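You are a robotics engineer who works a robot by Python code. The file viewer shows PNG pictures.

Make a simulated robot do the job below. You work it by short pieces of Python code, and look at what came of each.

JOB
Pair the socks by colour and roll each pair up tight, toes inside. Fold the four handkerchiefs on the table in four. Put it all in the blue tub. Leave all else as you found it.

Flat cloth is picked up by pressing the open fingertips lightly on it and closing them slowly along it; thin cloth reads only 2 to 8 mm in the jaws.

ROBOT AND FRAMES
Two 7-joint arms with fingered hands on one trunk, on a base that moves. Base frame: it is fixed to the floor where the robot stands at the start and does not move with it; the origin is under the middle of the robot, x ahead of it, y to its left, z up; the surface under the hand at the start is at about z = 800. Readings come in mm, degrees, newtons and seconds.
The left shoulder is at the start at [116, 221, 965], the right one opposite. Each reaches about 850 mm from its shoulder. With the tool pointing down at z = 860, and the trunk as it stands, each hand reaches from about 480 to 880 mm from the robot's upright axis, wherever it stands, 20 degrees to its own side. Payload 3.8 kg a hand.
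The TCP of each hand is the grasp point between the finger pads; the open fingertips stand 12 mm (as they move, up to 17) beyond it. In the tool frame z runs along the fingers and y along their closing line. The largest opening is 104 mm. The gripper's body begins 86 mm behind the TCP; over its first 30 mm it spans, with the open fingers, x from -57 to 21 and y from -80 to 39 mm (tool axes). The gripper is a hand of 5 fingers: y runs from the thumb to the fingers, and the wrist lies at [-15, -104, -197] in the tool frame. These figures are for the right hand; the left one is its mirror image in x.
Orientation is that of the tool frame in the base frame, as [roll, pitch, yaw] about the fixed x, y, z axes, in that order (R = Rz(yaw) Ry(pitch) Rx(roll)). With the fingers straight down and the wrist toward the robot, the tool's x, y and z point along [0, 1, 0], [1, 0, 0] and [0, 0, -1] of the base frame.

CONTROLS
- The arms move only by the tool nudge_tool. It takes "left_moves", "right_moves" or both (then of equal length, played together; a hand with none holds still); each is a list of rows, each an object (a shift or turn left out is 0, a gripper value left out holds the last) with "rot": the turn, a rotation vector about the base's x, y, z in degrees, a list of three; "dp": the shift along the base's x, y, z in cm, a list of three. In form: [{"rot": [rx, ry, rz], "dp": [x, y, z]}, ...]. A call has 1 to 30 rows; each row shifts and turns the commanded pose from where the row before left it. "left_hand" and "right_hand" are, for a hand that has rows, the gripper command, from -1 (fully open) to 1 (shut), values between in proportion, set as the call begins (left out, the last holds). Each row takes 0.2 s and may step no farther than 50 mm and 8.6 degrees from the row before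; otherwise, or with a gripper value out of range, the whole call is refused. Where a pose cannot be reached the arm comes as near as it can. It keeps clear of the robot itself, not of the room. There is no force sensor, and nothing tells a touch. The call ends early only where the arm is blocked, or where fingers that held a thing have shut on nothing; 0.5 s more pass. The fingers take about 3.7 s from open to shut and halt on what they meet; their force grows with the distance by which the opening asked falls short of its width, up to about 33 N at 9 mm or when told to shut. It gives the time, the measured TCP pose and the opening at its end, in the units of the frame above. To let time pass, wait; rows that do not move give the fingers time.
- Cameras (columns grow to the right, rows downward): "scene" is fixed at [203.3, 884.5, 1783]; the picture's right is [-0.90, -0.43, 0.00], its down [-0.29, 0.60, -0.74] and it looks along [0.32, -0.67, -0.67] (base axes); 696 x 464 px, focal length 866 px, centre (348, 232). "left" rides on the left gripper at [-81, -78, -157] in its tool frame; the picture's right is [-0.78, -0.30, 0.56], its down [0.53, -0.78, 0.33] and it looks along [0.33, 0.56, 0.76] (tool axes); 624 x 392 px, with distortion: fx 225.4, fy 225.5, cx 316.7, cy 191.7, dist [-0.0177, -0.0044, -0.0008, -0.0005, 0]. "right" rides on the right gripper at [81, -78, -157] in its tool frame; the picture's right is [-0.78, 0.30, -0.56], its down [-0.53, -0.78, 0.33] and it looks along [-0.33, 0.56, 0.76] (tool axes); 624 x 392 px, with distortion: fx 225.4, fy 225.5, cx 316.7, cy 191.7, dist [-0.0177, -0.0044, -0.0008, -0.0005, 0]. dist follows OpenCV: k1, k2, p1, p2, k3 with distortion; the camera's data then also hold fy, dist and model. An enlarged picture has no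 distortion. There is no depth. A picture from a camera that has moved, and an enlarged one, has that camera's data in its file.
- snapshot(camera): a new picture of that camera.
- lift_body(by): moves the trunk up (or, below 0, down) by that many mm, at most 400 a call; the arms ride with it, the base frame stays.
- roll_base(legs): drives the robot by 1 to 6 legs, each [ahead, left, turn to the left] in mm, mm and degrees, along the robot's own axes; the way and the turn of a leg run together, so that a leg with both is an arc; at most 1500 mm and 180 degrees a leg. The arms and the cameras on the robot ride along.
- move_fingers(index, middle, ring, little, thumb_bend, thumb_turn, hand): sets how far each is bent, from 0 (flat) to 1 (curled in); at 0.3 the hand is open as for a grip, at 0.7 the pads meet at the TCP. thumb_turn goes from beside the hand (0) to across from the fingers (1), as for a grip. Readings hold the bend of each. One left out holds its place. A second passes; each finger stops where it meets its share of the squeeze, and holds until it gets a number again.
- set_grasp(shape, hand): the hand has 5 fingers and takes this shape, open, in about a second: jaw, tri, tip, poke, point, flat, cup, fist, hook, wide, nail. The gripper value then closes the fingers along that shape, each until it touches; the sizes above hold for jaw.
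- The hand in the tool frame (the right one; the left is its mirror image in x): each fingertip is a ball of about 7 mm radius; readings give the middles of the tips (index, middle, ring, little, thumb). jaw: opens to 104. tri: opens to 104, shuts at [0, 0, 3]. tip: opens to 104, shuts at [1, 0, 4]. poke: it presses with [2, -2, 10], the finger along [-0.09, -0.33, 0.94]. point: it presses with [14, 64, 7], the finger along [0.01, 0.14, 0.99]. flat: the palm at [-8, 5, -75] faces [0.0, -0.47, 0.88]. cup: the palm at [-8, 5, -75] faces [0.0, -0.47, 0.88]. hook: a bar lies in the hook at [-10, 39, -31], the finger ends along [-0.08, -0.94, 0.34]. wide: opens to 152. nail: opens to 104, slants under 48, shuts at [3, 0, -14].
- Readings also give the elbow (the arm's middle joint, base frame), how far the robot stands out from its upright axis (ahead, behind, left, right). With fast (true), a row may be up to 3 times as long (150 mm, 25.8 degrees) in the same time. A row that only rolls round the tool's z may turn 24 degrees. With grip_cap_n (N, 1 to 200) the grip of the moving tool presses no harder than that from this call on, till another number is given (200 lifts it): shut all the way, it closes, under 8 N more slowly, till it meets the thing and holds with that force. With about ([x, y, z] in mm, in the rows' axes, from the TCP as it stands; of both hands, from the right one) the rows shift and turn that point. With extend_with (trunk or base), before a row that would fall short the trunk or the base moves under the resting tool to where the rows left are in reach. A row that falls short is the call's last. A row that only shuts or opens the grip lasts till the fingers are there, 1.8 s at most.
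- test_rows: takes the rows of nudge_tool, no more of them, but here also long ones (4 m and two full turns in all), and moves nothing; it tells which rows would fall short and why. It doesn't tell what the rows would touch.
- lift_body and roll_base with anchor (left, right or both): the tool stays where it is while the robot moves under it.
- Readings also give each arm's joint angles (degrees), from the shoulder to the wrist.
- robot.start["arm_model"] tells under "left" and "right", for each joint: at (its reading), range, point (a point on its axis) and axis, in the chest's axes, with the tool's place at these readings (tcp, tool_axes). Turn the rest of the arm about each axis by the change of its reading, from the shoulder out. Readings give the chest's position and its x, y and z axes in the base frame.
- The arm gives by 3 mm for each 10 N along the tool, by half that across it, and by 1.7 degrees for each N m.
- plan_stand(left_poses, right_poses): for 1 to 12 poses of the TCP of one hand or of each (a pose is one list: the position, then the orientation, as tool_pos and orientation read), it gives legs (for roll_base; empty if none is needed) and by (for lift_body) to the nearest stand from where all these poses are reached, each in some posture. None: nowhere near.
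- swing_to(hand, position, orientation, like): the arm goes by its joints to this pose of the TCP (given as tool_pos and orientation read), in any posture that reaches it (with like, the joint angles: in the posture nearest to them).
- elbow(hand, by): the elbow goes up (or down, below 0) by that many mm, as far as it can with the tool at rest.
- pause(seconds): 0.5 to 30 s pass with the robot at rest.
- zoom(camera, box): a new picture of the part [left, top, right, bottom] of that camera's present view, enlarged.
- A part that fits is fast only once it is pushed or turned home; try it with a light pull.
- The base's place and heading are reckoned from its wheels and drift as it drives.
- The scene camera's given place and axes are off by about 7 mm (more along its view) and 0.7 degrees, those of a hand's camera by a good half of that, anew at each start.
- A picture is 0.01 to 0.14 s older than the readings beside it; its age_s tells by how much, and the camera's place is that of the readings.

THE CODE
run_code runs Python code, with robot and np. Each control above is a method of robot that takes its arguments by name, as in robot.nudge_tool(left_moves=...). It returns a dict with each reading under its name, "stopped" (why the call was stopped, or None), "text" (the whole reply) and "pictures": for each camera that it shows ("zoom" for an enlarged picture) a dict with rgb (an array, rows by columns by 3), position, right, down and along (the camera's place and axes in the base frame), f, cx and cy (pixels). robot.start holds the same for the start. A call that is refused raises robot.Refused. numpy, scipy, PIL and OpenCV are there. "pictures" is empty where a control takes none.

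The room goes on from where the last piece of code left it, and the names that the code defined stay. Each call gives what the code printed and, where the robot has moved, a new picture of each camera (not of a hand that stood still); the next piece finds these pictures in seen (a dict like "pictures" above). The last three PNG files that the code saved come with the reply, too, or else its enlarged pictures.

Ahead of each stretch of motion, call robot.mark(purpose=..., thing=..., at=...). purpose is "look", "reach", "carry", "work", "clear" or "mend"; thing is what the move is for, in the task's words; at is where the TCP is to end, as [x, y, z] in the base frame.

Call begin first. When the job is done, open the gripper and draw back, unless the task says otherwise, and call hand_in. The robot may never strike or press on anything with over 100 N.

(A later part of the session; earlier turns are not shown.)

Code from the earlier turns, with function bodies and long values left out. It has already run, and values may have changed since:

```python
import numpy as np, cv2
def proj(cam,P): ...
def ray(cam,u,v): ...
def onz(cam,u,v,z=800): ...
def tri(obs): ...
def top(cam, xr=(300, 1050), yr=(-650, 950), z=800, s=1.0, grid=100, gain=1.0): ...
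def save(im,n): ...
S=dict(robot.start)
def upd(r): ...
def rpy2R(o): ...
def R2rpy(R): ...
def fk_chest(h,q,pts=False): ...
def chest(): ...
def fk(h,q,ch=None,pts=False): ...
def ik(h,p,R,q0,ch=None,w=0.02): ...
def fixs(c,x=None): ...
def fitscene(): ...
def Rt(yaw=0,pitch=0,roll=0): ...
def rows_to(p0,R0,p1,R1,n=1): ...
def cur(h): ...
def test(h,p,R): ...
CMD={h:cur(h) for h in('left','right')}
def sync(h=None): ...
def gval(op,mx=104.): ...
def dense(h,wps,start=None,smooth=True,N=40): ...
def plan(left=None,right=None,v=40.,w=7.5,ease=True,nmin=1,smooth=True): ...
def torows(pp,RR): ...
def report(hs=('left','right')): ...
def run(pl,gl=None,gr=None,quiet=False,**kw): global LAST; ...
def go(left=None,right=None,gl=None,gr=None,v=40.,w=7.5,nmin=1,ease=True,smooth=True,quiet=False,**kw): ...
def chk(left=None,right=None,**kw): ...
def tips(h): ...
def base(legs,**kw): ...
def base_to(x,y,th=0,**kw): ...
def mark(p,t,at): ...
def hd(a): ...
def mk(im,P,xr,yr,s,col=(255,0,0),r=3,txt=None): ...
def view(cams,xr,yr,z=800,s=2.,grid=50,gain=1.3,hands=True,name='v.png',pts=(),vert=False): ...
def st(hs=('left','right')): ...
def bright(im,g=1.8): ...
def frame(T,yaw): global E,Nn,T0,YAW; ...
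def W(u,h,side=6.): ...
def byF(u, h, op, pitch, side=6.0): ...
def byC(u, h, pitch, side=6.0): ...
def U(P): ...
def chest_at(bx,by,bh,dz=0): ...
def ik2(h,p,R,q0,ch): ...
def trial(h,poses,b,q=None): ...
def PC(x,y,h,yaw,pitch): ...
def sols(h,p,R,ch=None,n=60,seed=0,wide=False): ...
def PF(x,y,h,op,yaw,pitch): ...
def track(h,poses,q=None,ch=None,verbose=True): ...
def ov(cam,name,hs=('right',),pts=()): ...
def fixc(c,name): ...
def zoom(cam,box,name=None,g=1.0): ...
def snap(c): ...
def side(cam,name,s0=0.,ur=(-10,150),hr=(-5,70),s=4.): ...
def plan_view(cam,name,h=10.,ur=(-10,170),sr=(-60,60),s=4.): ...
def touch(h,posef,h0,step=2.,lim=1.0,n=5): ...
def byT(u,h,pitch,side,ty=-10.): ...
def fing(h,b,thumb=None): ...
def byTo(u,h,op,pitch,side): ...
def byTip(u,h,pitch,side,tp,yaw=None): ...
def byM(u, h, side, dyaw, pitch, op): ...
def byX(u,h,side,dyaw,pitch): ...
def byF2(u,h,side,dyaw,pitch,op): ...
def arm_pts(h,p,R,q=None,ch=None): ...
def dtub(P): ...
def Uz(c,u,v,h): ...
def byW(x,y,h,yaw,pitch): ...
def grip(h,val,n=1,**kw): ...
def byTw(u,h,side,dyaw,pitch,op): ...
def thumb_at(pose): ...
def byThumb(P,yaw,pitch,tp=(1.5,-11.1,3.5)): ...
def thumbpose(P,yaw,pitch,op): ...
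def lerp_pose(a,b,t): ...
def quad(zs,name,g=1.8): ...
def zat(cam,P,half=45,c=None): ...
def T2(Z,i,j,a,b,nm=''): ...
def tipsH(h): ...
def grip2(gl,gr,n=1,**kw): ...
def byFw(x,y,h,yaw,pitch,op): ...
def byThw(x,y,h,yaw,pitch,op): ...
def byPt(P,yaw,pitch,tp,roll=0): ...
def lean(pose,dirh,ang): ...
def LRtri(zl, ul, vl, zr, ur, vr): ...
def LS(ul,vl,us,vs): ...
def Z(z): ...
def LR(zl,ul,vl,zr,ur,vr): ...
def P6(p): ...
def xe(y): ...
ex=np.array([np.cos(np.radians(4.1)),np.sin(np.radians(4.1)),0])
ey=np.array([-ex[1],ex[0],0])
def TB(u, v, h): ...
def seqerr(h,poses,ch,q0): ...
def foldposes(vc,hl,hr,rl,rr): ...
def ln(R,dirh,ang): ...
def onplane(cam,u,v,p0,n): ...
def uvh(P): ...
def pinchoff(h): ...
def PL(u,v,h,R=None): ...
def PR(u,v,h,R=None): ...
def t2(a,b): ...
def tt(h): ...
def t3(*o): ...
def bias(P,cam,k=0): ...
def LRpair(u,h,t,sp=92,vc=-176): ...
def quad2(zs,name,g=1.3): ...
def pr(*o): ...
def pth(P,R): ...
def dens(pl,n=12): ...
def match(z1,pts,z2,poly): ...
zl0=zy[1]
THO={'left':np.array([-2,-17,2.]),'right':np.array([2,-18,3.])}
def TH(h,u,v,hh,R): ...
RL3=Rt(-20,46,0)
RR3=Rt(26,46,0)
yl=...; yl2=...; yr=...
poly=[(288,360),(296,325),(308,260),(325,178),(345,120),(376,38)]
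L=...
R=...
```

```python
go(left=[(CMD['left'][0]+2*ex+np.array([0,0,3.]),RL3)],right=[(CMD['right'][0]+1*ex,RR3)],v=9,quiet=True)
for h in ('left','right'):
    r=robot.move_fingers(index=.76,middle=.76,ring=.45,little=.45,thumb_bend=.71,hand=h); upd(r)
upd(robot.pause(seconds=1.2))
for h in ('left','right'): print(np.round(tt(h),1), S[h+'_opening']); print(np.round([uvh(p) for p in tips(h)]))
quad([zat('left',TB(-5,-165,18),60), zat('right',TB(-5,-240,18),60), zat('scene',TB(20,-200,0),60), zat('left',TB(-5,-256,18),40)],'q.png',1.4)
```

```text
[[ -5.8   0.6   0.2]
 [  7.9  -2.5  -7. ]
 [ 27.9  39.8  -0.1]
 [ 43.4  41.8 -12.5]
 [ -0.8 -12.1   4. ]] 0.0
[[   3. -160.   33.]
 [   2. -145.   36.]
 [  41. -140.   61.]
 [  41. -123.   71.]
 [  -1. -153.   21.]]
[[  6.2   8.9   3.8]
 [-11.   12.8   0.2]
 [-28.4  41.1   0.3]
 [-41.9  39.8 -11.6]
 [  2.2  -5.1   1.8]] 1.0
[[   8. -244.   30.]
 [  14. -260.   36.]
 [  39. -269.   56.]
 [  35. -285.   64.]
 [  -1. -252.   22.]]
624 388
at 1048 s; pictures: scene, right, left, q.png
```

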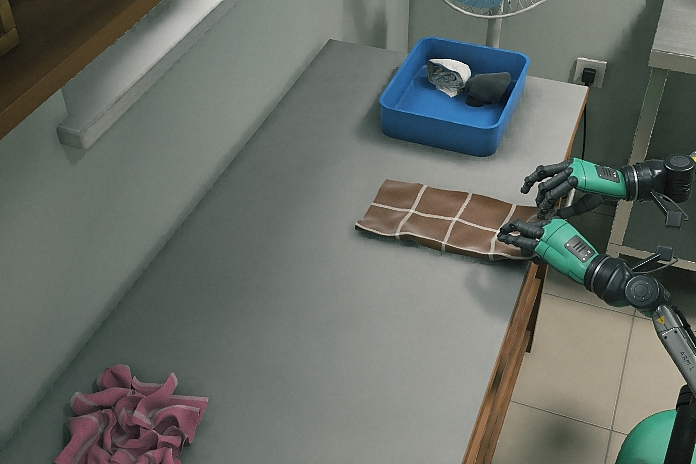

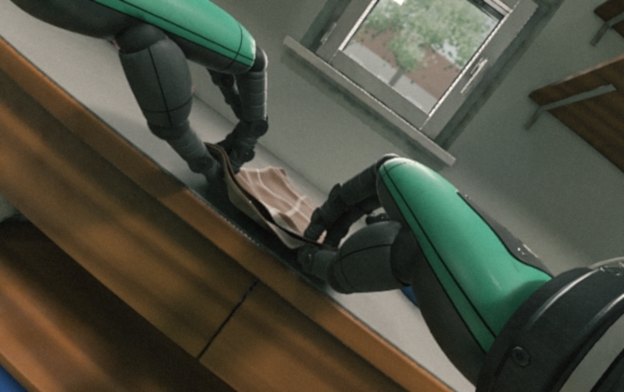

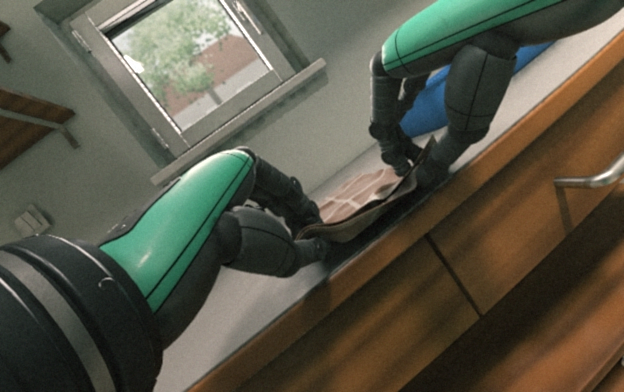

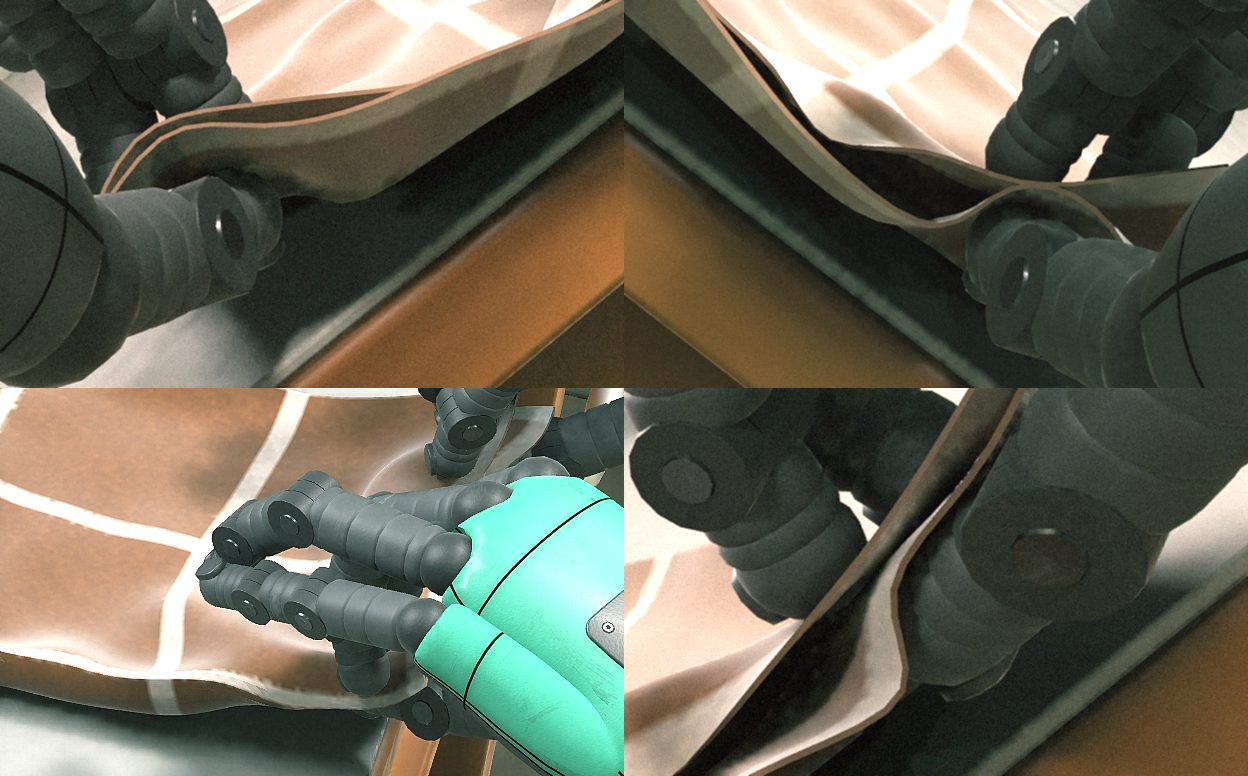

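```python
zt=zoom('scene',[365,25,545,165])
save(bright(zt['rgb'],1.6),'s.png'); print(zt['rgb'].shape)
for h in ('left','right'): print(np.round(tt(h),1))
print([k for k in S])
```

```text
(464, 696, 3)
[[ -5.8   0.6   0.2]
 [  7.9  -2.5  -7. ]
 [ 27.9  39.8  -0.1]
 [ 43.4  41.8 -12.5]
 [ -0.8 -12.1   4. ]]
[[  6.2   8.9   3.8]
 [-11.   12.8   0.2]
 [-28.4  41.1   0.3]
 [-41.9  39.8 -11.6]
 [  2.2  -5.1   1.8]]
['stopped', 'text', 'time_s', 'left_tool_pos', 'left_orientation', 'left_opening', 'left_shape', 'left_bend', 'left_fingertips', 'left_joint angles', 'left_elbow', 'right_tool_pos', 'right_orientation', 'right_opening', 'right_shape', 'right_bend', 'right_fingertips', 'right_joint angles', 'right_elbow', 'trunk travel left (down, up)', 'robot x, y, heading', 'stands out', 'chest position', 'chest axes', 'pictures', 'arm_model', "left joints allow a turn about the tool's z of", "right joints allow a turn about the tool's z of"]
at 1048 s; pictures: s.png
```

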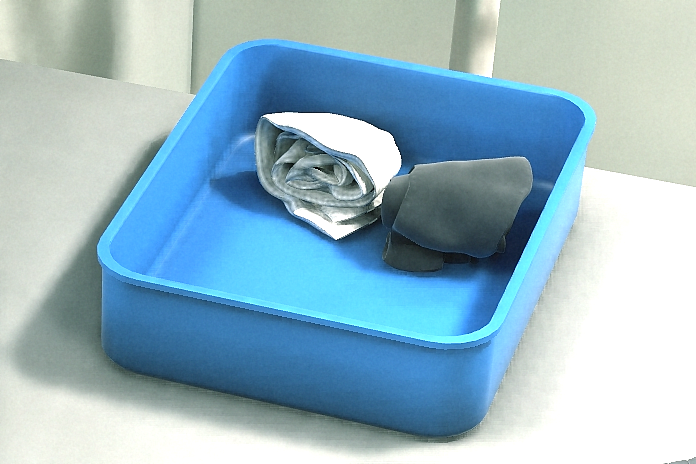

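```python
def su(z,p,zz): return np.round(uvh(onz(z,*p,zz)))
print('rim inner left wall',su(zt,(140,272),865),su(zt,(450,337),865))
print('rim inner far',su(zt,(112,242),865),su(zt,(232,62),865))
print('rim inner near',su(zt,(496,318),865),su(zt,(584,128),865))
print('rim inner right',su(zt,(280,47),865),su(zt,(555,98),865))
print('outer foot',su(zt,(140,377),797),su(zt,(440,436),797),su(zt,(488,415),797))
print('floor far',su(zt,(155,275),801),su(zt,(235,155),801))
print('white foot',su(zt,(337,239),801),su(zt,(290,212),803),su(zt,(380,216),803))
print('black foot',su(zt,(385,262),801),su(zt,(440,270),801),su(zt,(505,255),805), su(zt,(480,257),830), su(zt,(400,232),835))
print(TB(0,0,0),ex,ey, S['chest position'],S['robot x, y, heading'])
```

```text
rim inner left wall [ 329. -409.   68.] [ 148. -411.   68.]
rim inner far [ 354. -432.   68.] [ 354. -650.   68.]
rim inner near [ 129. -437.   68.] [ 130. -652.   68.]
rim inner right [ 331. -678.   68.] [ 154. -680.   68.]
outer foot [ 325. -403.    0.] [ 147. -411.    0.] [ 127. -440.    0.]
floor far [ 350. -499.    4.] [ 347. -646.    4.]
white foot [ 258. -577.    4.] [ 294. -592.    6.] [ 240. -608.    6.]
black foot [ 224. -563.    4.] [ 190. -567.    4.] [ 156. -591.    8.] [ 163. -546.   33.] [ 213. -547.   38.]
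[385.176   0.    797.   ] [0.99744078 0.07149744 0.        ] [-0.07149744  0.99744078  0.        ] [-33.8, -198.9, 1109.0] [-58.7, -198.2, 0.2]
at 1048 s; pictures: none, as the robot has not moved
```

```python
oL=pinchoff('left'); oR=pinchoff('right'); print(oL,oR)
print(uvh(cur('left')[0]+cur('left')[1]@oL), uvh(cur('right')[0]+cur('right')[1]@oR))
def pair(u,h,t,vc,sp=94):
    return PL(u,vc+sp/2,h,Rt(-22-2*t,42*(1-t)+8*t,-10*t)),PR(u,vc-sp/2,h,Rt(26+6*t,42*(1-t)+8*t,10*t))
vc=-490
tubpath=[(325,385,0),(325,306,0),(307,296,0),(247,278,0),(193,232,0),(143,180,0),(115,135,0.1),(165,134,0.35),(230,112,0.65),(280,76,0.9),(312,38,1)]
for b in [(15,-300,0),(15,-300,-4),(0,-320,0),(30,-320,4),(-20,-320,0)]:
  for dz in (0,60):
    ch=chest_at(*b,dz); out=[]
    for i,h in enumerate(('left','right')):
        e,qs=seqerr(h,[pair(u,hh,t,vc)[i] for u,hh,t in tubpath],ch,np.array(S[h+'_joint angles'],float))
        out.append(np.round(e.max(0) if e.ndim>1 else e.max(),1))
    print(b,dz,out)
lift=[(20,75,0),(90,180,0),(185,255,0),(262,298,0),(300,385,0)]
L=[pair(u,h,t,-202)[0] for u,h,t in lift]; R=[pair(u,h,t,-202)[1] for u,h,t in lift]
chk(L,R,v=32)
```

```text
[-3.3  -5.75  2.1 ] [4.2 1.9 2.8]
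[   1.1 -156.6   27. ] [   3.4 -248.4   26.2]
(15, -300, 0) 0 [np.float64(0.0), np.float64(0.0)]
(15, -300, 0) 60 [np.float64(1.4), np.float64(0.0)]
(15, -300, -4) 0 [np.float64(0.0), np.float64(0.1)]
(15, -300, -4) 60 [np.float64(0.0), np.float64(0.0)]
(0, -320, 0) 0 [np.float64(0.1), np.float64(0.1)]
(0, -320, 0) 60 [np.float64(6.2), np.float64(0.1)]
(30, -320, 4) 0 [np.float64(0.0), np.float64(0.1)]
(30, -320, 4) 60 [np.float64(0.1), np.float64(0.1)]
(-20, -320, 0) 0 [np.float64(11.5), np.float64(0.1)]
(-20, -320, 0) 60 [np.float64(20.9), np.float64(7.0)]
17 rows: every row is in reach
left fingertips at the last pose, as now bent (base frame): [[697.0, -138.0, 1189.0], [695.0, -122.0, 1191.0], [736.0, -118.0, 1215.0], [736.0, -101.0, 1225.0], [692.0, -131.0, 1177.0]]
right fingertips at the last pose, as now bent (base frame): [[700.0, -227.0, 1184.0], [700.0, -245.0, 1187.0], [739.0, -245.0, 1210.0], [738.0, -261.0, 1219.0], [693.0, -234.0, 1172.0]]
at 1048 s; pictures: scene
```

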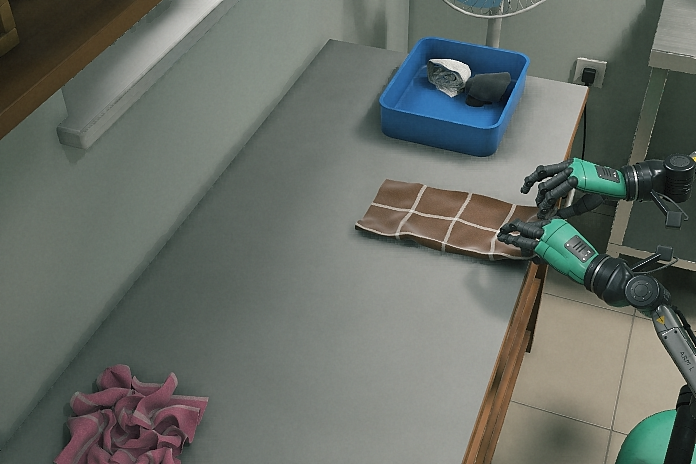

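```python
mark('carry','brown handkerchief',TB(250,-202,385))
lift=[(18,72,0),(85,178,0),(175,252,0),(245,302,0),(250,385,0)]
L=[pair(u,h,t,-202,95)[0] for u,h,t in lift]; R=[pair(u,h,t,-202,95)[1] for u,h,t in lift]
go(left=L,right=R,v=[16,30,32,26,24])
for h in ('left','right'): print(np.round(tt(h)[[0,1,4]],1).tolist())
quad([zat('left',TB(250,-200,300),130), zat('right',TB(250,-200,300),130), zat('scene',TB(250,-200,240),150), zat('left',TB(250,-200,380),70)],'q.png',1.4)
```

```text
left: tcp [ 649.  -135.8 1187.5] err [-0.6 -1.2  0.1] rot [ 0.1 -0.2 -0.1] open 0.0 elbow [ 279.  102. 1031.] q [ 81  19 -31  88  33 -62  17]
right: tcp [ 651.7 -237.5 1183.6] err [ 0.3 -0.7  0.8] rot [ 0.  -0.  -0.2] open 0.5 elbow [ 267. -552. 1106.] q [ 99  32 -60  85  49 -47  32]
[[-5.8, 0.6, 0.2], [7.9, -2.5, -7.0], [-0.8, -12.1, 4.0]]
[[6.4, 0.8, 0.3], [-10.4, -2.5, -6.4], [1.5, -12.9, 3.6]]
624 388
at 1053 s; pictures: scene, right, left, q.png
```

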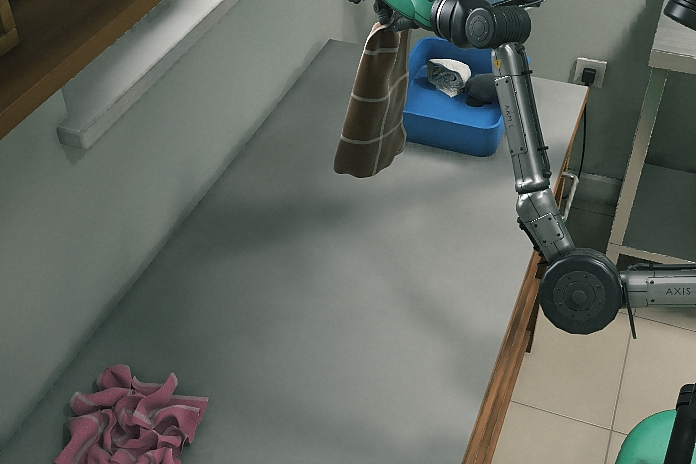

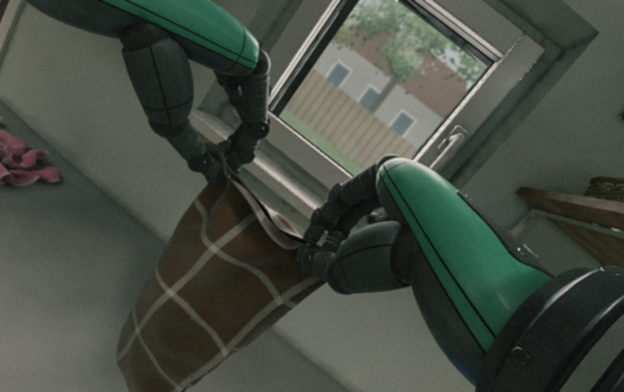

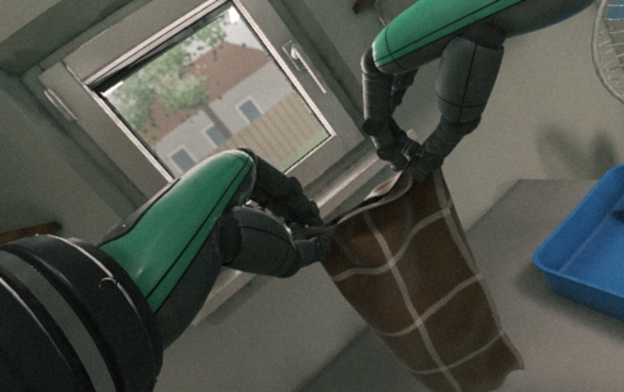

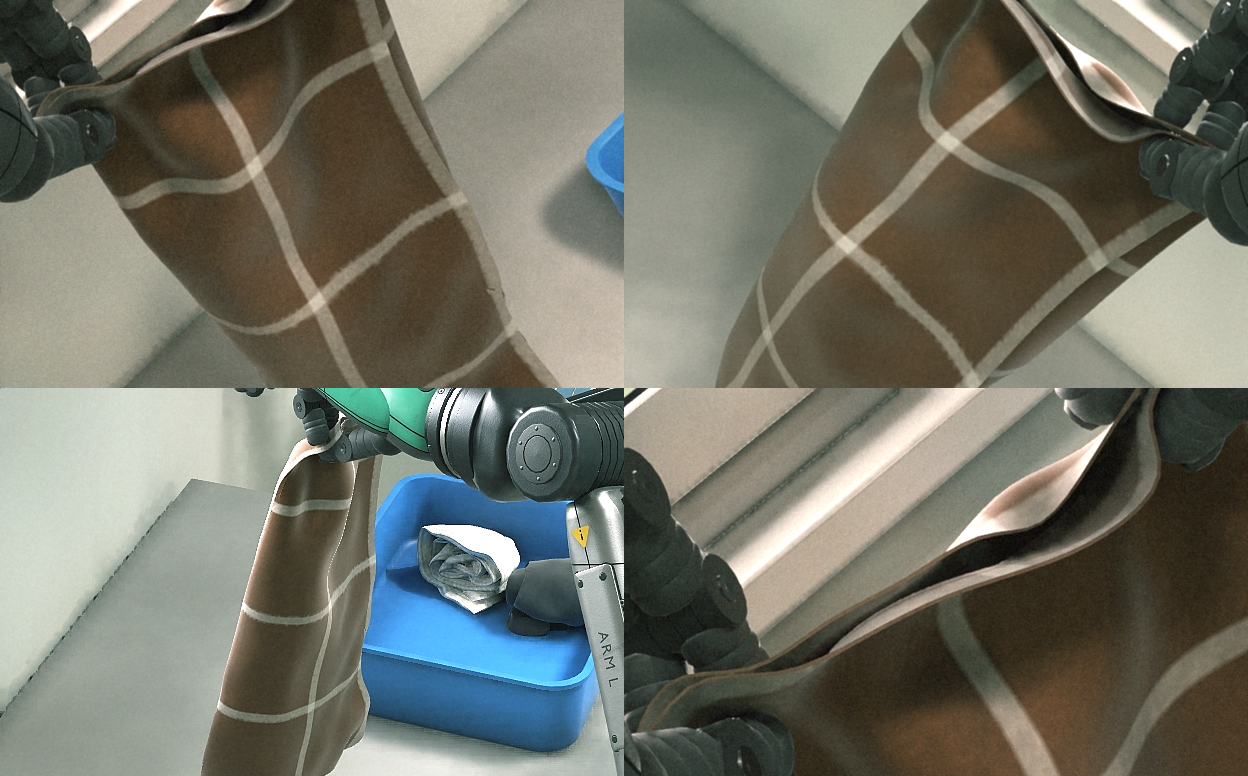

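```python
b1=zat('left',TB(265,-210,100),70); b2=zat('right',TB(265,-200,100),70); b3=zat('scene',TB(265,-190,110),70); b4=zat('scene',TB(255,-190,330),70)
quad([b1,b2,b3,b4],'q.png',1.8)
```

```text
624 388
at 1053 s; pictures: q.png
```

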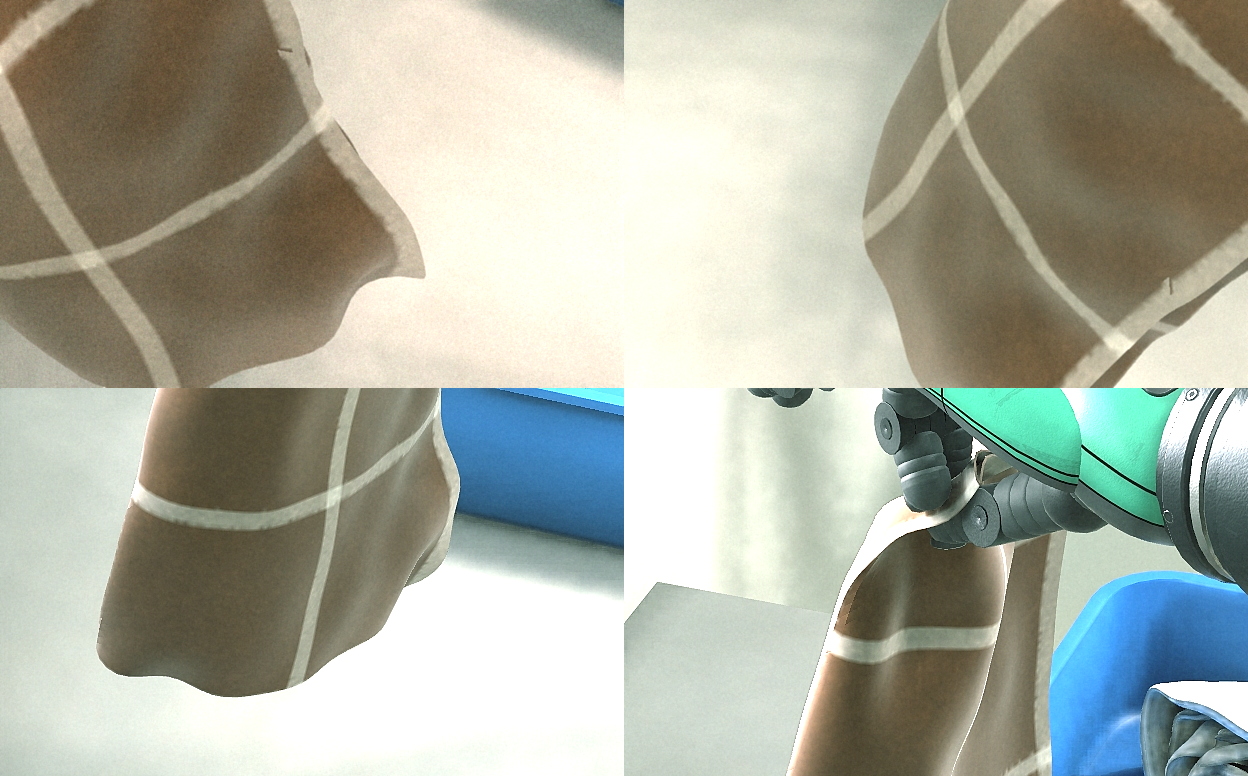

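```python
print('cross',t3((b1,88,260),(b2,331,110)),t3((b1,88,260),(b3,333,109)))
print('stripe end open',t3((b1,325,118),(b3,438,22)),t3((b1,325,118),(b2,497,345)))
print('corner',t3((b1,424,277),(b3,425,190)))
print('stripe bottom',t3((b2,243,230),(b3,296,297)))
for hh in (80,90):
    print(hh,[su(b3,p,797+hh).tolist() for p in [(100,265),(120,287),(170,288),(235,308),(296,297),(380,245),(425,190)]])
```

```text
cross (array([ 274.6, -165.9,  147.8]), np.float64(2.7)) (array([ 261.4, -165.4,  176.8]), np.float64(2.9))
stripe end open (array([ 252.2, -240.7,  164.2]), np.float64(2.4)) (array([ 267.6, -249.4,  131. ]), np.float64(2.3))
corner (array([ 252.4, -237.2,   96.8]), np.float64(3.2))
stripe bottom (array([ 272. , -166.9,   95.8]), np.float64(4.3))
80 [[352.0, -181.0, 80.0], [341.0, -172.0, 80.0], [325.0, -178.0, 80.0], [301.0, -175.0, 80.0], [284.0, -188.0, 80.0], [267.0, -226.0, 80.0], [263.0, -261.0, 80.0]]
90 [[347.0, -169.0, 90.0], [336.0, -160.0, 90.0], [320.0, -166.0, 90.0], [296.0, -164.0, 90.0], [279.0, -176.0, 90.0], [263.0, -213.0, 90.0], [259.0, -248.0, 90.0]]
at 1053 s; pictures: none, as the robot has not moved
```

```python
mark('carry','brown handkerchief',TB(300,-497,385))
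base_to(15,-305,0)
print(S['robot x, y, heading']); sync('left'); sync('right')
pl_=uvh(cur('left')[0]+cur('left')[1]@oL); pr_=uvh(cur('right')[0]+cur('right')[1]@oR); print(pl_,pr_)
def pair2(u,h,vc,p,r,a=23,sp=102,du=0):
    return PL(u+du,vc+sp/2,h,Rt(4-a,p,-r)),PR(u-du,vc-sp/2,h,Rt(4+a,p,r))
W=[pair2(305,392,-410,24,3),pair2(300,392,-497,10,6)]
ok=chk([w[0] for w in W],[w[1] for w in W],v=22)
```

```text
base [10.9, -302.0, -0.0] None
[10.9, -302.0, -0.0]
[ 315.1 -267.1  384.2] [ 316.5 -361.4  384.9]
10 rows: left hand would fall short: row 9, 10 (row 9: the arm is stretched; short by 10.0 mm and 2.0 degrees; no clear posture reaches the last pose from here; it does with the base 71.0 mm ahead and -71.0 to the left; it does with the tool turned by [-10.0, -28.0, 3.0] degrees about the base axes; with extend_with the robot looks for a place from which the rows are in reach)
left fingertips at the last pose, as now bent (base frame): [[720.0, -428.0, 1194.0], [721.0, -411.0, 1198.0], [768.0, -408.0, 1197.0], [774.0, -393.0, 1207.0], [711.0, -419.0, 1187.0]]
right fingertips at the last pose, as now bent (base frame): [[720.0, -524.0, 1192.0], [724.0, -541.0, 1196.0], [770.0, -537.0, 1196.0], [778.0, -551.0, 1206.0], [710.0, -533.0, 1186.0]]
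at 1055 s; pictures: scene, right, left
```

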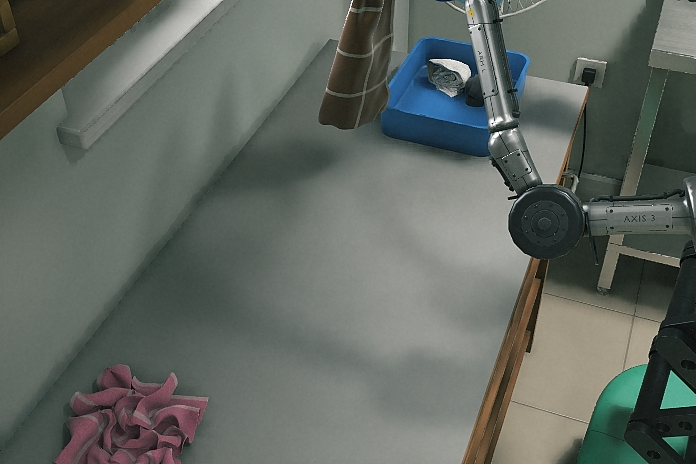

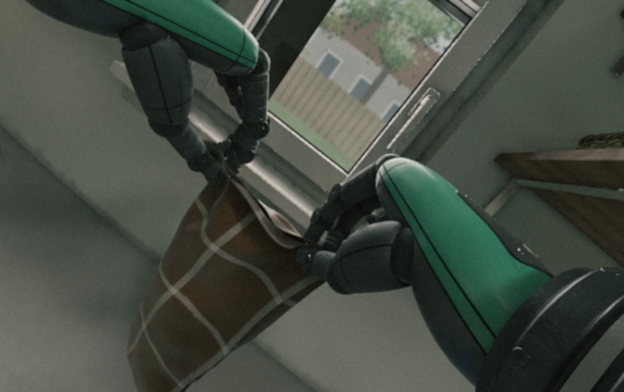

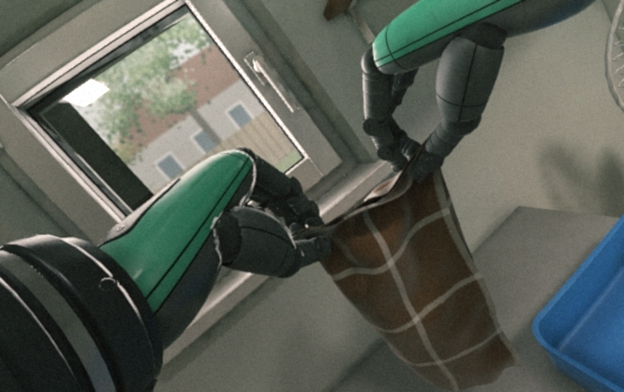

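```python
W=[pair2(295,388,-410,24,3),pair2(272,386,-497,10,6)]
if chk([w[0] for w in W],[w[1] for w in W],v=20):
    go(left=[w[0] for w in W],right=[w[1] for w in W],v=20)
    for h in ('left','right'): upd(robot.move_fingers(ring=0.0,little=0.0,hand=h))
    for h in ('left','right'): print(np.round(tt(h),1).tolist())
    b1=zat('left',TB(275,-500,110),90); b2=zat('right',TB(275,-490,110),90); b3=zat('scene',TB(275,-490,120),90); b4=zat('left',TB(272,-497,380),70)
    quad([b1,b2,b3,b4],'q.png',1.8)
```

```text
11 rows: every row is in reach
left fingertips at the last pose, as now bent (base frame): [[692.0, -429.0, 1188.0], [693.0, -413.0, 1192.0], [740.0, -410.0, 1191.0], [746.0, -395.0, 1201.0], [683.0, -421.0, 1181.0]]
right fingertips at the last pose, as now bent (base frame): [[692.0, -527.0, 1186.0], [696.0, -543.0, 1190.0], [742.0, -539.0, 1190.0], [750.0, -553.0, 1200.0], [682.0, -536.0, 1179.0]]
left: tcp [ 694.  -423.3 1186.4] err [-0.8  1.7  0.7] rot [ 0.1 -0.2 -0. ] open 0.0 elbow [ 333. -182. 1208.] q [120 -15 -52  24  56 -73  20]
right: tcp [ 694.9 -532.1 1185.5] err [-1.   1.5  0.5] rot [-0.2 -0.1  0.2] open 0.4 elbow [ 325. -670. 1167.] q [112  34 -56  54  85 -82  -6]
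[[-5.8, 0.6, 0.2], [7.9, -2.5, -7.0], [32.7, 93.1, -20.7], [50.1, 66.6, -26.0], [-0.8, -12.1, 4.0]]
[[6.7, 1.2, -0.6], [-10.4, -2.5, -6.4], [-29.9, 72.1, -7.7], [-45.0, 51.1, -14.9], [2.4, -13.5, 4.3]]
624 388
at 1063 s; pictures: scene, right, left, q.png
```

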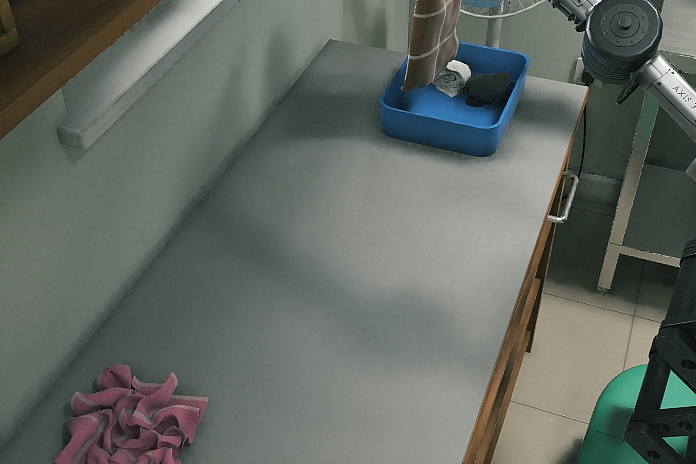

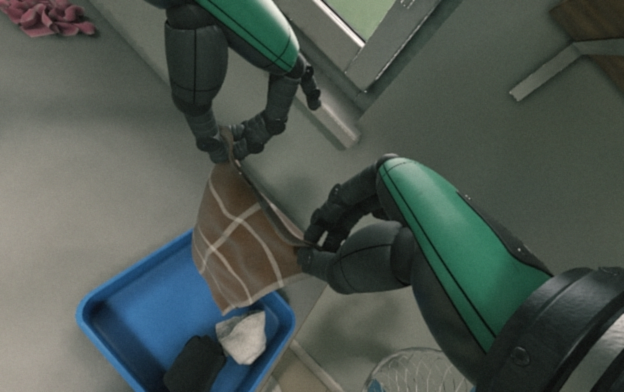

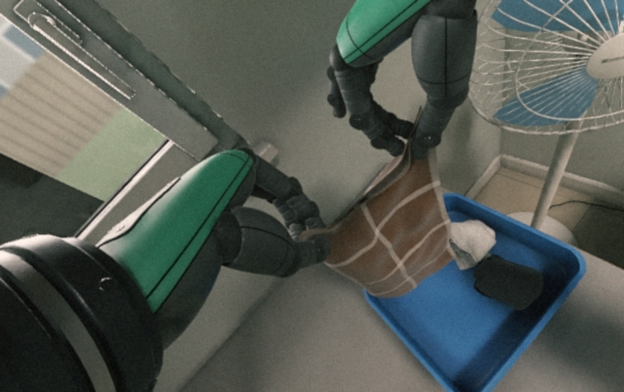

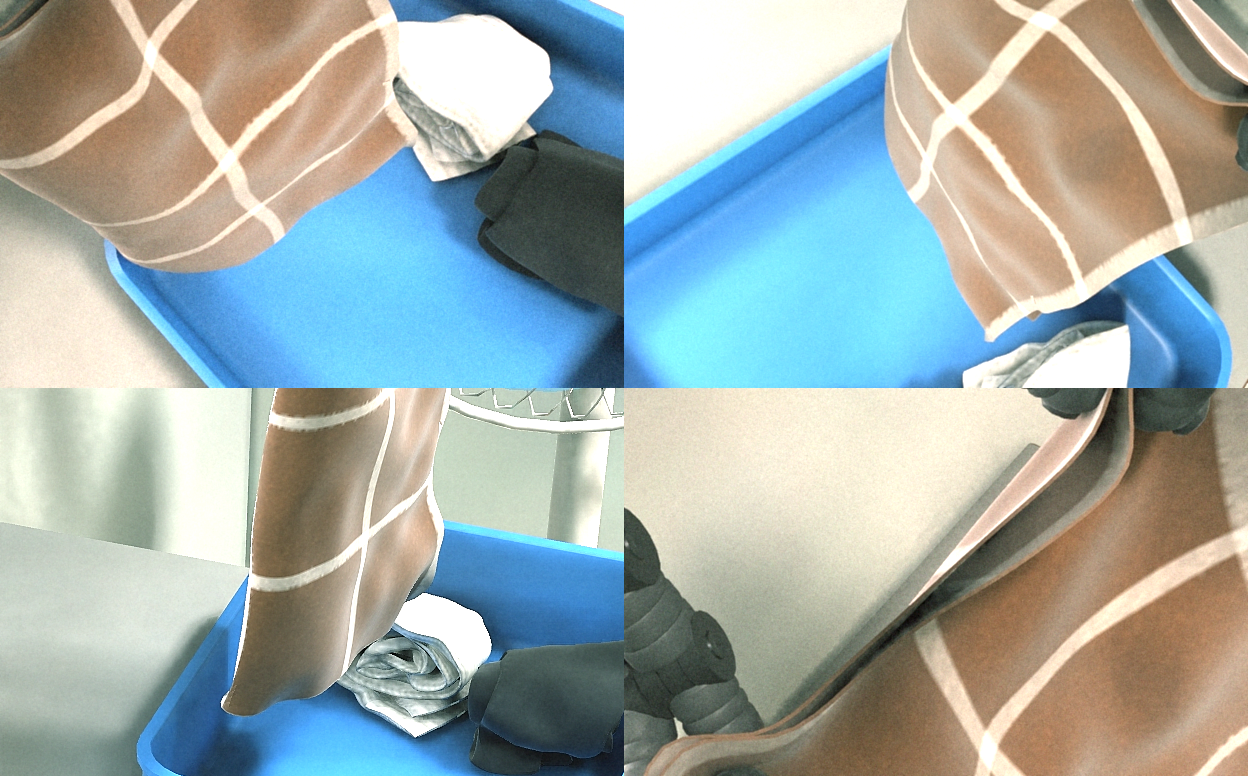

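```python
print('open corner',t3((b1,414,146),(b2,365,340)))
print('stripe bottom',t3((b1,280,240),(b2,291,197)), t3((b1,280,240),(b3,345,288)))
print('cross',t3((b1,255,210),(b2,304,170)),t3((b1,255,210),(b3,366,148)))
for hh in (85,):
    print('scene',hh,[su(b3,p,797+hh).tolist() for p in [(222,312),(245,327),(300,312),(345,288),(392,245),(430,200)]])
    print('left',hh,[su(b1,p,797+hh).tolist() for p in [(130,262),(200,272),(280,240),(340,195),(414,146)]])
cl=snap('left'); cr=snap('right')
t1=zoom('left',[360,180,600,392]); t2=zoom('right',[60,215,320,392])
save(np.concatenate([bright(t1['rgb'],1.6),bright(t2['rgb'],1.6)],1),'s.png'); print(t1['rgb'].shape,t2['rgb'].shape)
for h in ('left','right'): print(np.round(tt(h),1).tolist())
```

```text
open corner (array([ 266.2, -565. ,   38.6]), np.float64(3.5))
stripe bottom (array([ 289.1, -474.1,   26.5]), np.float64(3.2)) (array([ 271.2, -472.3,  100.1]), np.float64(0.9))
cross (array([ 281.5, -475.6,  110.6]), np.float64(5.2)) (array([ 265.3, -473. ,  177.9]), np.float64(0.5))
scene 85 [[326.0, -453.0, 85.0], [312.0, -444.0, 85.0], [291.0, -466.0, 85.0], [277.0, -495.0, 85.0], [267.0, -542.0, 85.0], [261.0, -591.0, 85.0]]
left 85 [[326.0, -405.0, 85.0], [295.0, -430.0, 85.0], [276.0, -473.0, 85.0], [269.0, -511.0, 85.0], [259.0, -555.0, 85.0]]
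(388, 624, 3) (388, 624, 3)
[[-5.8, 0.6, 0.2], [7.9, -2.5, -7.0], [32.7, 93.1, -20.7], [50.1, 66.6, -26.0], [-0.8, -12.1, 4.0]]
[[6.7, 1.2, -0.6], [-10.4, -2.5, -6.4], [-29.9, 72.1, -7.7], [-45.0, 51.1, -14.9], [2.4, -13.5, 4.3]]
at 1063 s; pictures: s.png
```

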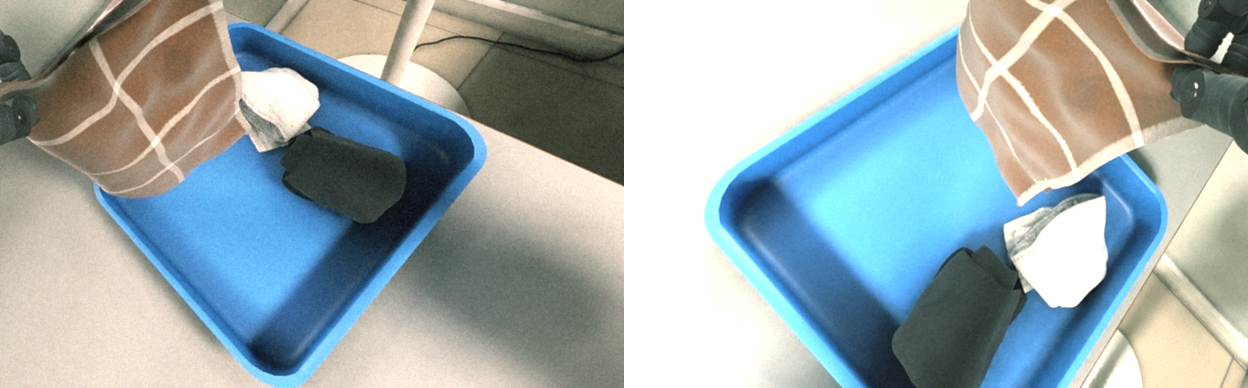

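```python
print('L left wall',su(t1,(112,208),865),su(t1,(245,352),865),' near',su(t1,(312,358),865),su(t1,(468,165),865),' right',su(t1,(455,122),865),su(t1,(262,35),865))
print('R left wall',su(t2,(110,183),865),su(t2,(330,42),865),' near',su(t2,(100,228),865),su(t2,(230,385),865),' far',su(t2,(505,160),865),su(t2,(533,205),865))
print('rolls L',su(t1,(260,152),803),su(t1,(284,183),805),su(t1,(283,160),835),su(t1,(300,190),835))
print('rolls R',su(t2,(381,224),803),su(t2,(338,248),805),su(t2,(330,260),835))
for hh in (85,100):
    print('scene',hh,[su(b3,p,797+hh).tolist() for p in [(222,312),(245,327),(300,312),(345,288),(392,245),(430,200)]])
    print('left',hh,[su(b1,p,797+hh).tolist() for p in [(130,262),(200,272),(280,240),(340,195),(414,146)]])
    print('right',hh,[su(b2,p,797+hh).tolist() for p in [(265,140),(291,197),(325,270),(365,340)]])
```

```text
L left wall [ 316. -396.   68.] [ 160. -401.   68.]  near [ 130. -438.   68.] [ 133. -641.   68.]  right [ 154. -670.   68.] [ 320. -666.   68.]
R left wall [ 139. -410.   68.] [ 304. -409.   68.]  near [ 122. -432.   68.] [ 121. -567.   68.]  far [ 353. -611.   68.] [ 343. -662.   68.]
rolls L [ 258. -561.    6.] [ 222. -548.    8.] [ 232. -562.   38.] [ 205. -547.   38.]
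rolls R [ 251. -570.    6.] [ 215. -557.    8.] [ 202. -558.   38.]
scene 85 [[326.0, -453.0, 85.0], [312.0, -444.0, 85.0], [291.0, -466.0, 85.0], [277.0, -495.0, 85.0], [267.0, -542.0, 85.0], [261.0, -591.0, 85.0]]
left 85 [[326.0, -405.0, 85.0], [295.0, -430.0, 85.0], [276.0, -473.0, 85.0], [269.0, -511.0, 85.0], [259.0, -555.0, 85.0]]
right 85 [[279.0, -447.0, 85.0], [270.0, -481.0, 85.0], [260.0, -522.0, 85.0], [252.0, -562.0, 85.0]]
scene 100 [[319.0, -430.0, 100.0], [304.0, -422.0, 100.0], [284.0, -444.0, 100.0], [270.0, -472.0, 100.0], [260.0, -518.0, 100.0], [255.0, -566.0, 100.0]]
left 100 [[320.0, -407.0, 100.0], [290.0, -431.0, 100.0], [272.0, -472.0, 100.0], [265.0, -510.0, 100.0], [255.0, -552.0, 100.0]]
right 100 [[275.0, -450.0, 100.0], [266.0, -482.0, 100.0], [256.0, -522.0, 100.0], [249.0, -561.0, 100.0]]
at 1063 s; pictures: none, as the robot has not moved
```

```python
mark('work','brown handkerchief',TB(320,-500,298))
W=[pair2(276,345,-499,10,6),pair2(296,316,-500,11,6),pair2(320,299,-500,12,6)]
if chk([w[0] for w in W],[w[1] for w in W],v=16):
    go(left=[w[0] for w in W],right=[w[1] for w in W],v=16)
    b1=zat('left',TB(300,-490,40),90); b2=zat('right',TB(300,-490,40),90); b3=zat('scene',TB(300,-490,70),90); b4=zat('scene',TB(300,-490,160),130)
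    quad([b1,b2,b3,b4],'q.png',1.8)
```

```text
8 rows: every row is in reach
left fingertips at the last pose, as now bent (base frame): [[740.0, -429.0, 1101.0], [741.0, -413.0, 1105.0], [835.0, -420.0, 1136.0], [816.0, -394.0, 1134.0], [731.0, -421.0, 1094.0]]
right fingertips at the last pose, as now bent (base frame): [[740.0, -526.0, 1100.0], [744.0, -543.0, 1103.0], [818.0, -528.0, 1117.0], [806.0, -551.0, 1119.0], [730.0, -536.0, 1092.0]]
left: tcp [ 741.1 -423.4 1099.4] err [-1.7  1.1  0.5] rot [-0.   0.1 -0.1] open 0.0 elbow [ 340. -191. 1178.] q [115 -16 -74  17  75 -58  18]
right: tcp [ 742.4 -532.5 1098.6] err [-1.6  0.7  0.7] rot [ 0.  -0.   0.2] open 0.2 elbow [ 335. -664. 1129.] q [103  33 -57  50  85 -71 -12]
624 388
at 1066 s; pictures: scene, right, left, q.png
```

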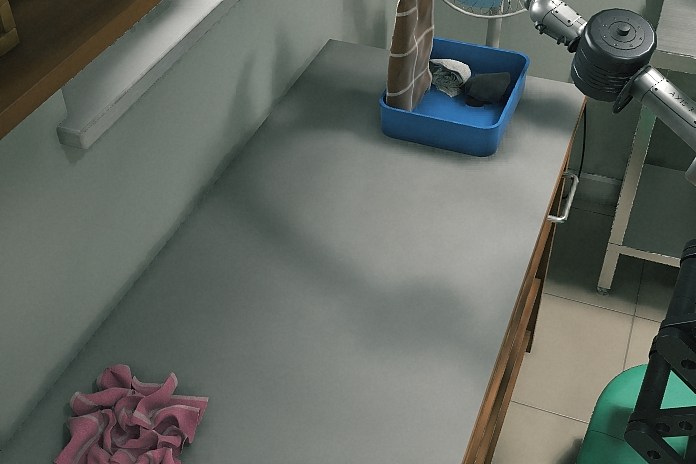

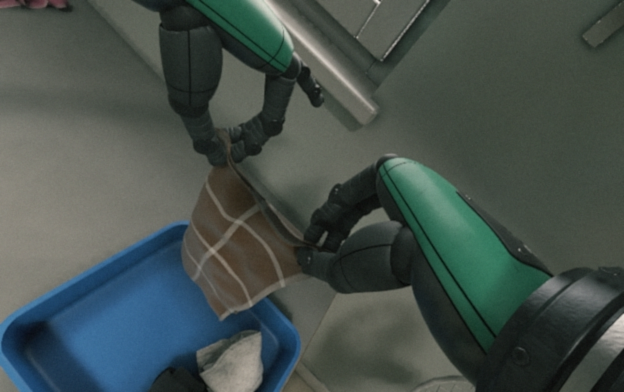

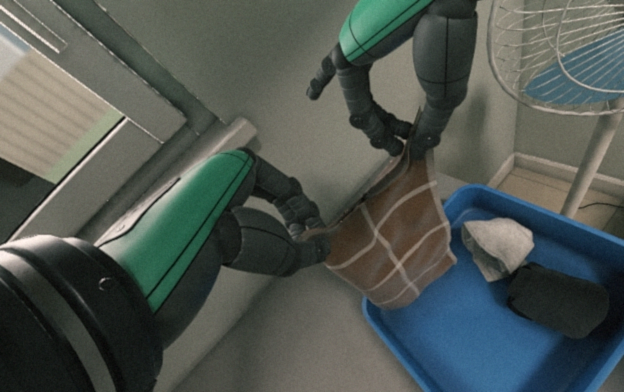

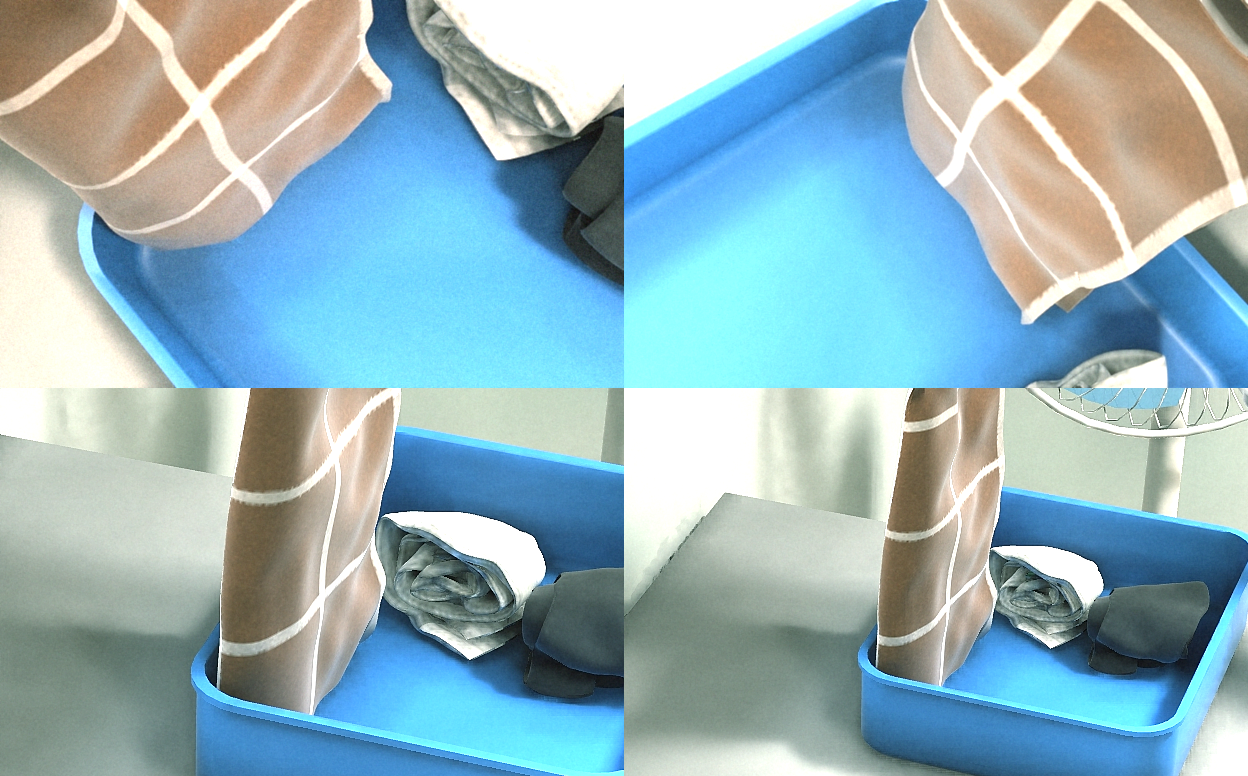

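```python
for hh in (12,):
    print('left',hh,[su(b1,p,797+hh).tolist() for p in [(140,243),(215,248),(268,210),(330,152),(390,97)]])
    print('right',hh,[su(b2,p,797+hh).tolist() for p in [(282,110),(318,183),(360,260),(400,322),(445,310)]])
print(t3((b1,390,97),(b3,372,243)), t3((b1,245,175),(b3,322,210)))
W=[pair2(304,286,-498,14,6),pair2(250,266,-493,18,6),pair2(196,224,-488,20,6),pair2(152,174,-485,20,6),pair2(128,134,-484,18,7)]
chk([w[0] for w in W],[w[1] for w in W],v=24)
```

```text
left 12 [[348.0, -412.0, 12.0], [320.0, -439.0, 12.0], [314.0, -471.0, 12.0], [310.0, -514.0, 12.0], [306.0, -555.0, 12.0]]
right 12 [[317.0, -442.0, 12.0], [307.0, -483.0, 12.0], [299.0, -526.0, 12.0], [294.0, -562.0, 12.0], [312.0, -574.0, 12.0]]
(array([ 304.6, -552.3,   24.9]), np.float64(1.4)) (array([ 308.8, -474.2,   89.9]), np.float64(1.3))
12 rows: every row is in reach
left fingertips at the last pose, as now bent (base frame): [[547.0, -426.0, 938.0], [547.0, -410.0, 940.0], [642.0, -415.0, 984.0], [628.0, -387.0, 990.0], [538.0, -419.0, 928.0]]
right fingertips at the last pose, as now bent (base frame): [[547.0, -524.0, 935.0], [550.0, -541.0, 936.0], [643.0, -522.0, 982.0], [619.0, -550.0, 967.0], [537.0, -533.0, 925.0]]
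at 1067 s; pictures: scene
```

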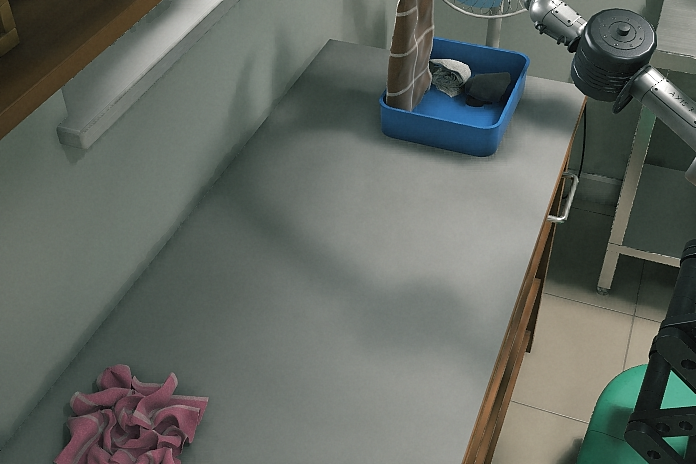

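```python
mark('work','brown handkerchief',TB(150,-485,165))
W=[pair2(323,286,-500,13,6),pair2(306,277,-498,14,6),pair2(254,258,-493,18,6),pair2(200,216,-488,20,6),pair2(160,172,-485,20,6)]
if chk([w[0] for w in W],[w[1] for w in W],v=22):
    go(left=[w[0] for w in W],right=[w[1] for w in W],v=[12,16,24,24,24])
    b1=zat('left',TB(260,-490,30),130); b2=zat('right',TB(260,-490,30),130); b3=zat('scene',TB(250,-490,70),90); b4=zat('scene',TB(250,-490,120),130)
    quad([b1,b2,b3,b4],'q.png',1.8)
```

```text
11 rows: every row is in reach
left fingertips at the last pose, as now bent (base frame): [[579.0, -425.0, 976.0], [579.0, -409.0, 978.0], [671.0, -413.0, 1026.0], [658.0, -385.0, 1032.0], [571.0, -417.0, 966.0]]
right fingertips at the last pose, as now bent (base frame): [[579.0, -523.0, 973.0], [582.0, -540.0, 975.0], [673.0, -521.0, 1024.0], [650.0, -550.0, 1008.0], [570.0, -532.0, 963.0]]
left: tcp [ 580.7 -418.6  972.9] err [-1.   2.2  0.3] rot [-0.  -0.1 -0.1] open 0.0 elbow [ 361.  -11. 1125.] q [106  20 -92 102  41 -62  79]
right: tcp [ 580.9 -527.9  970.3] err [-2.2  1.8 -0.3] rot [-0.1 -0.1  0. ] open 0.2 elbow [ 171. -802. 1068.] q [ 71  75 -54 114  82 -42  12]
624 388
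at 1070 s; pictures: scene, right, left, q.png
```

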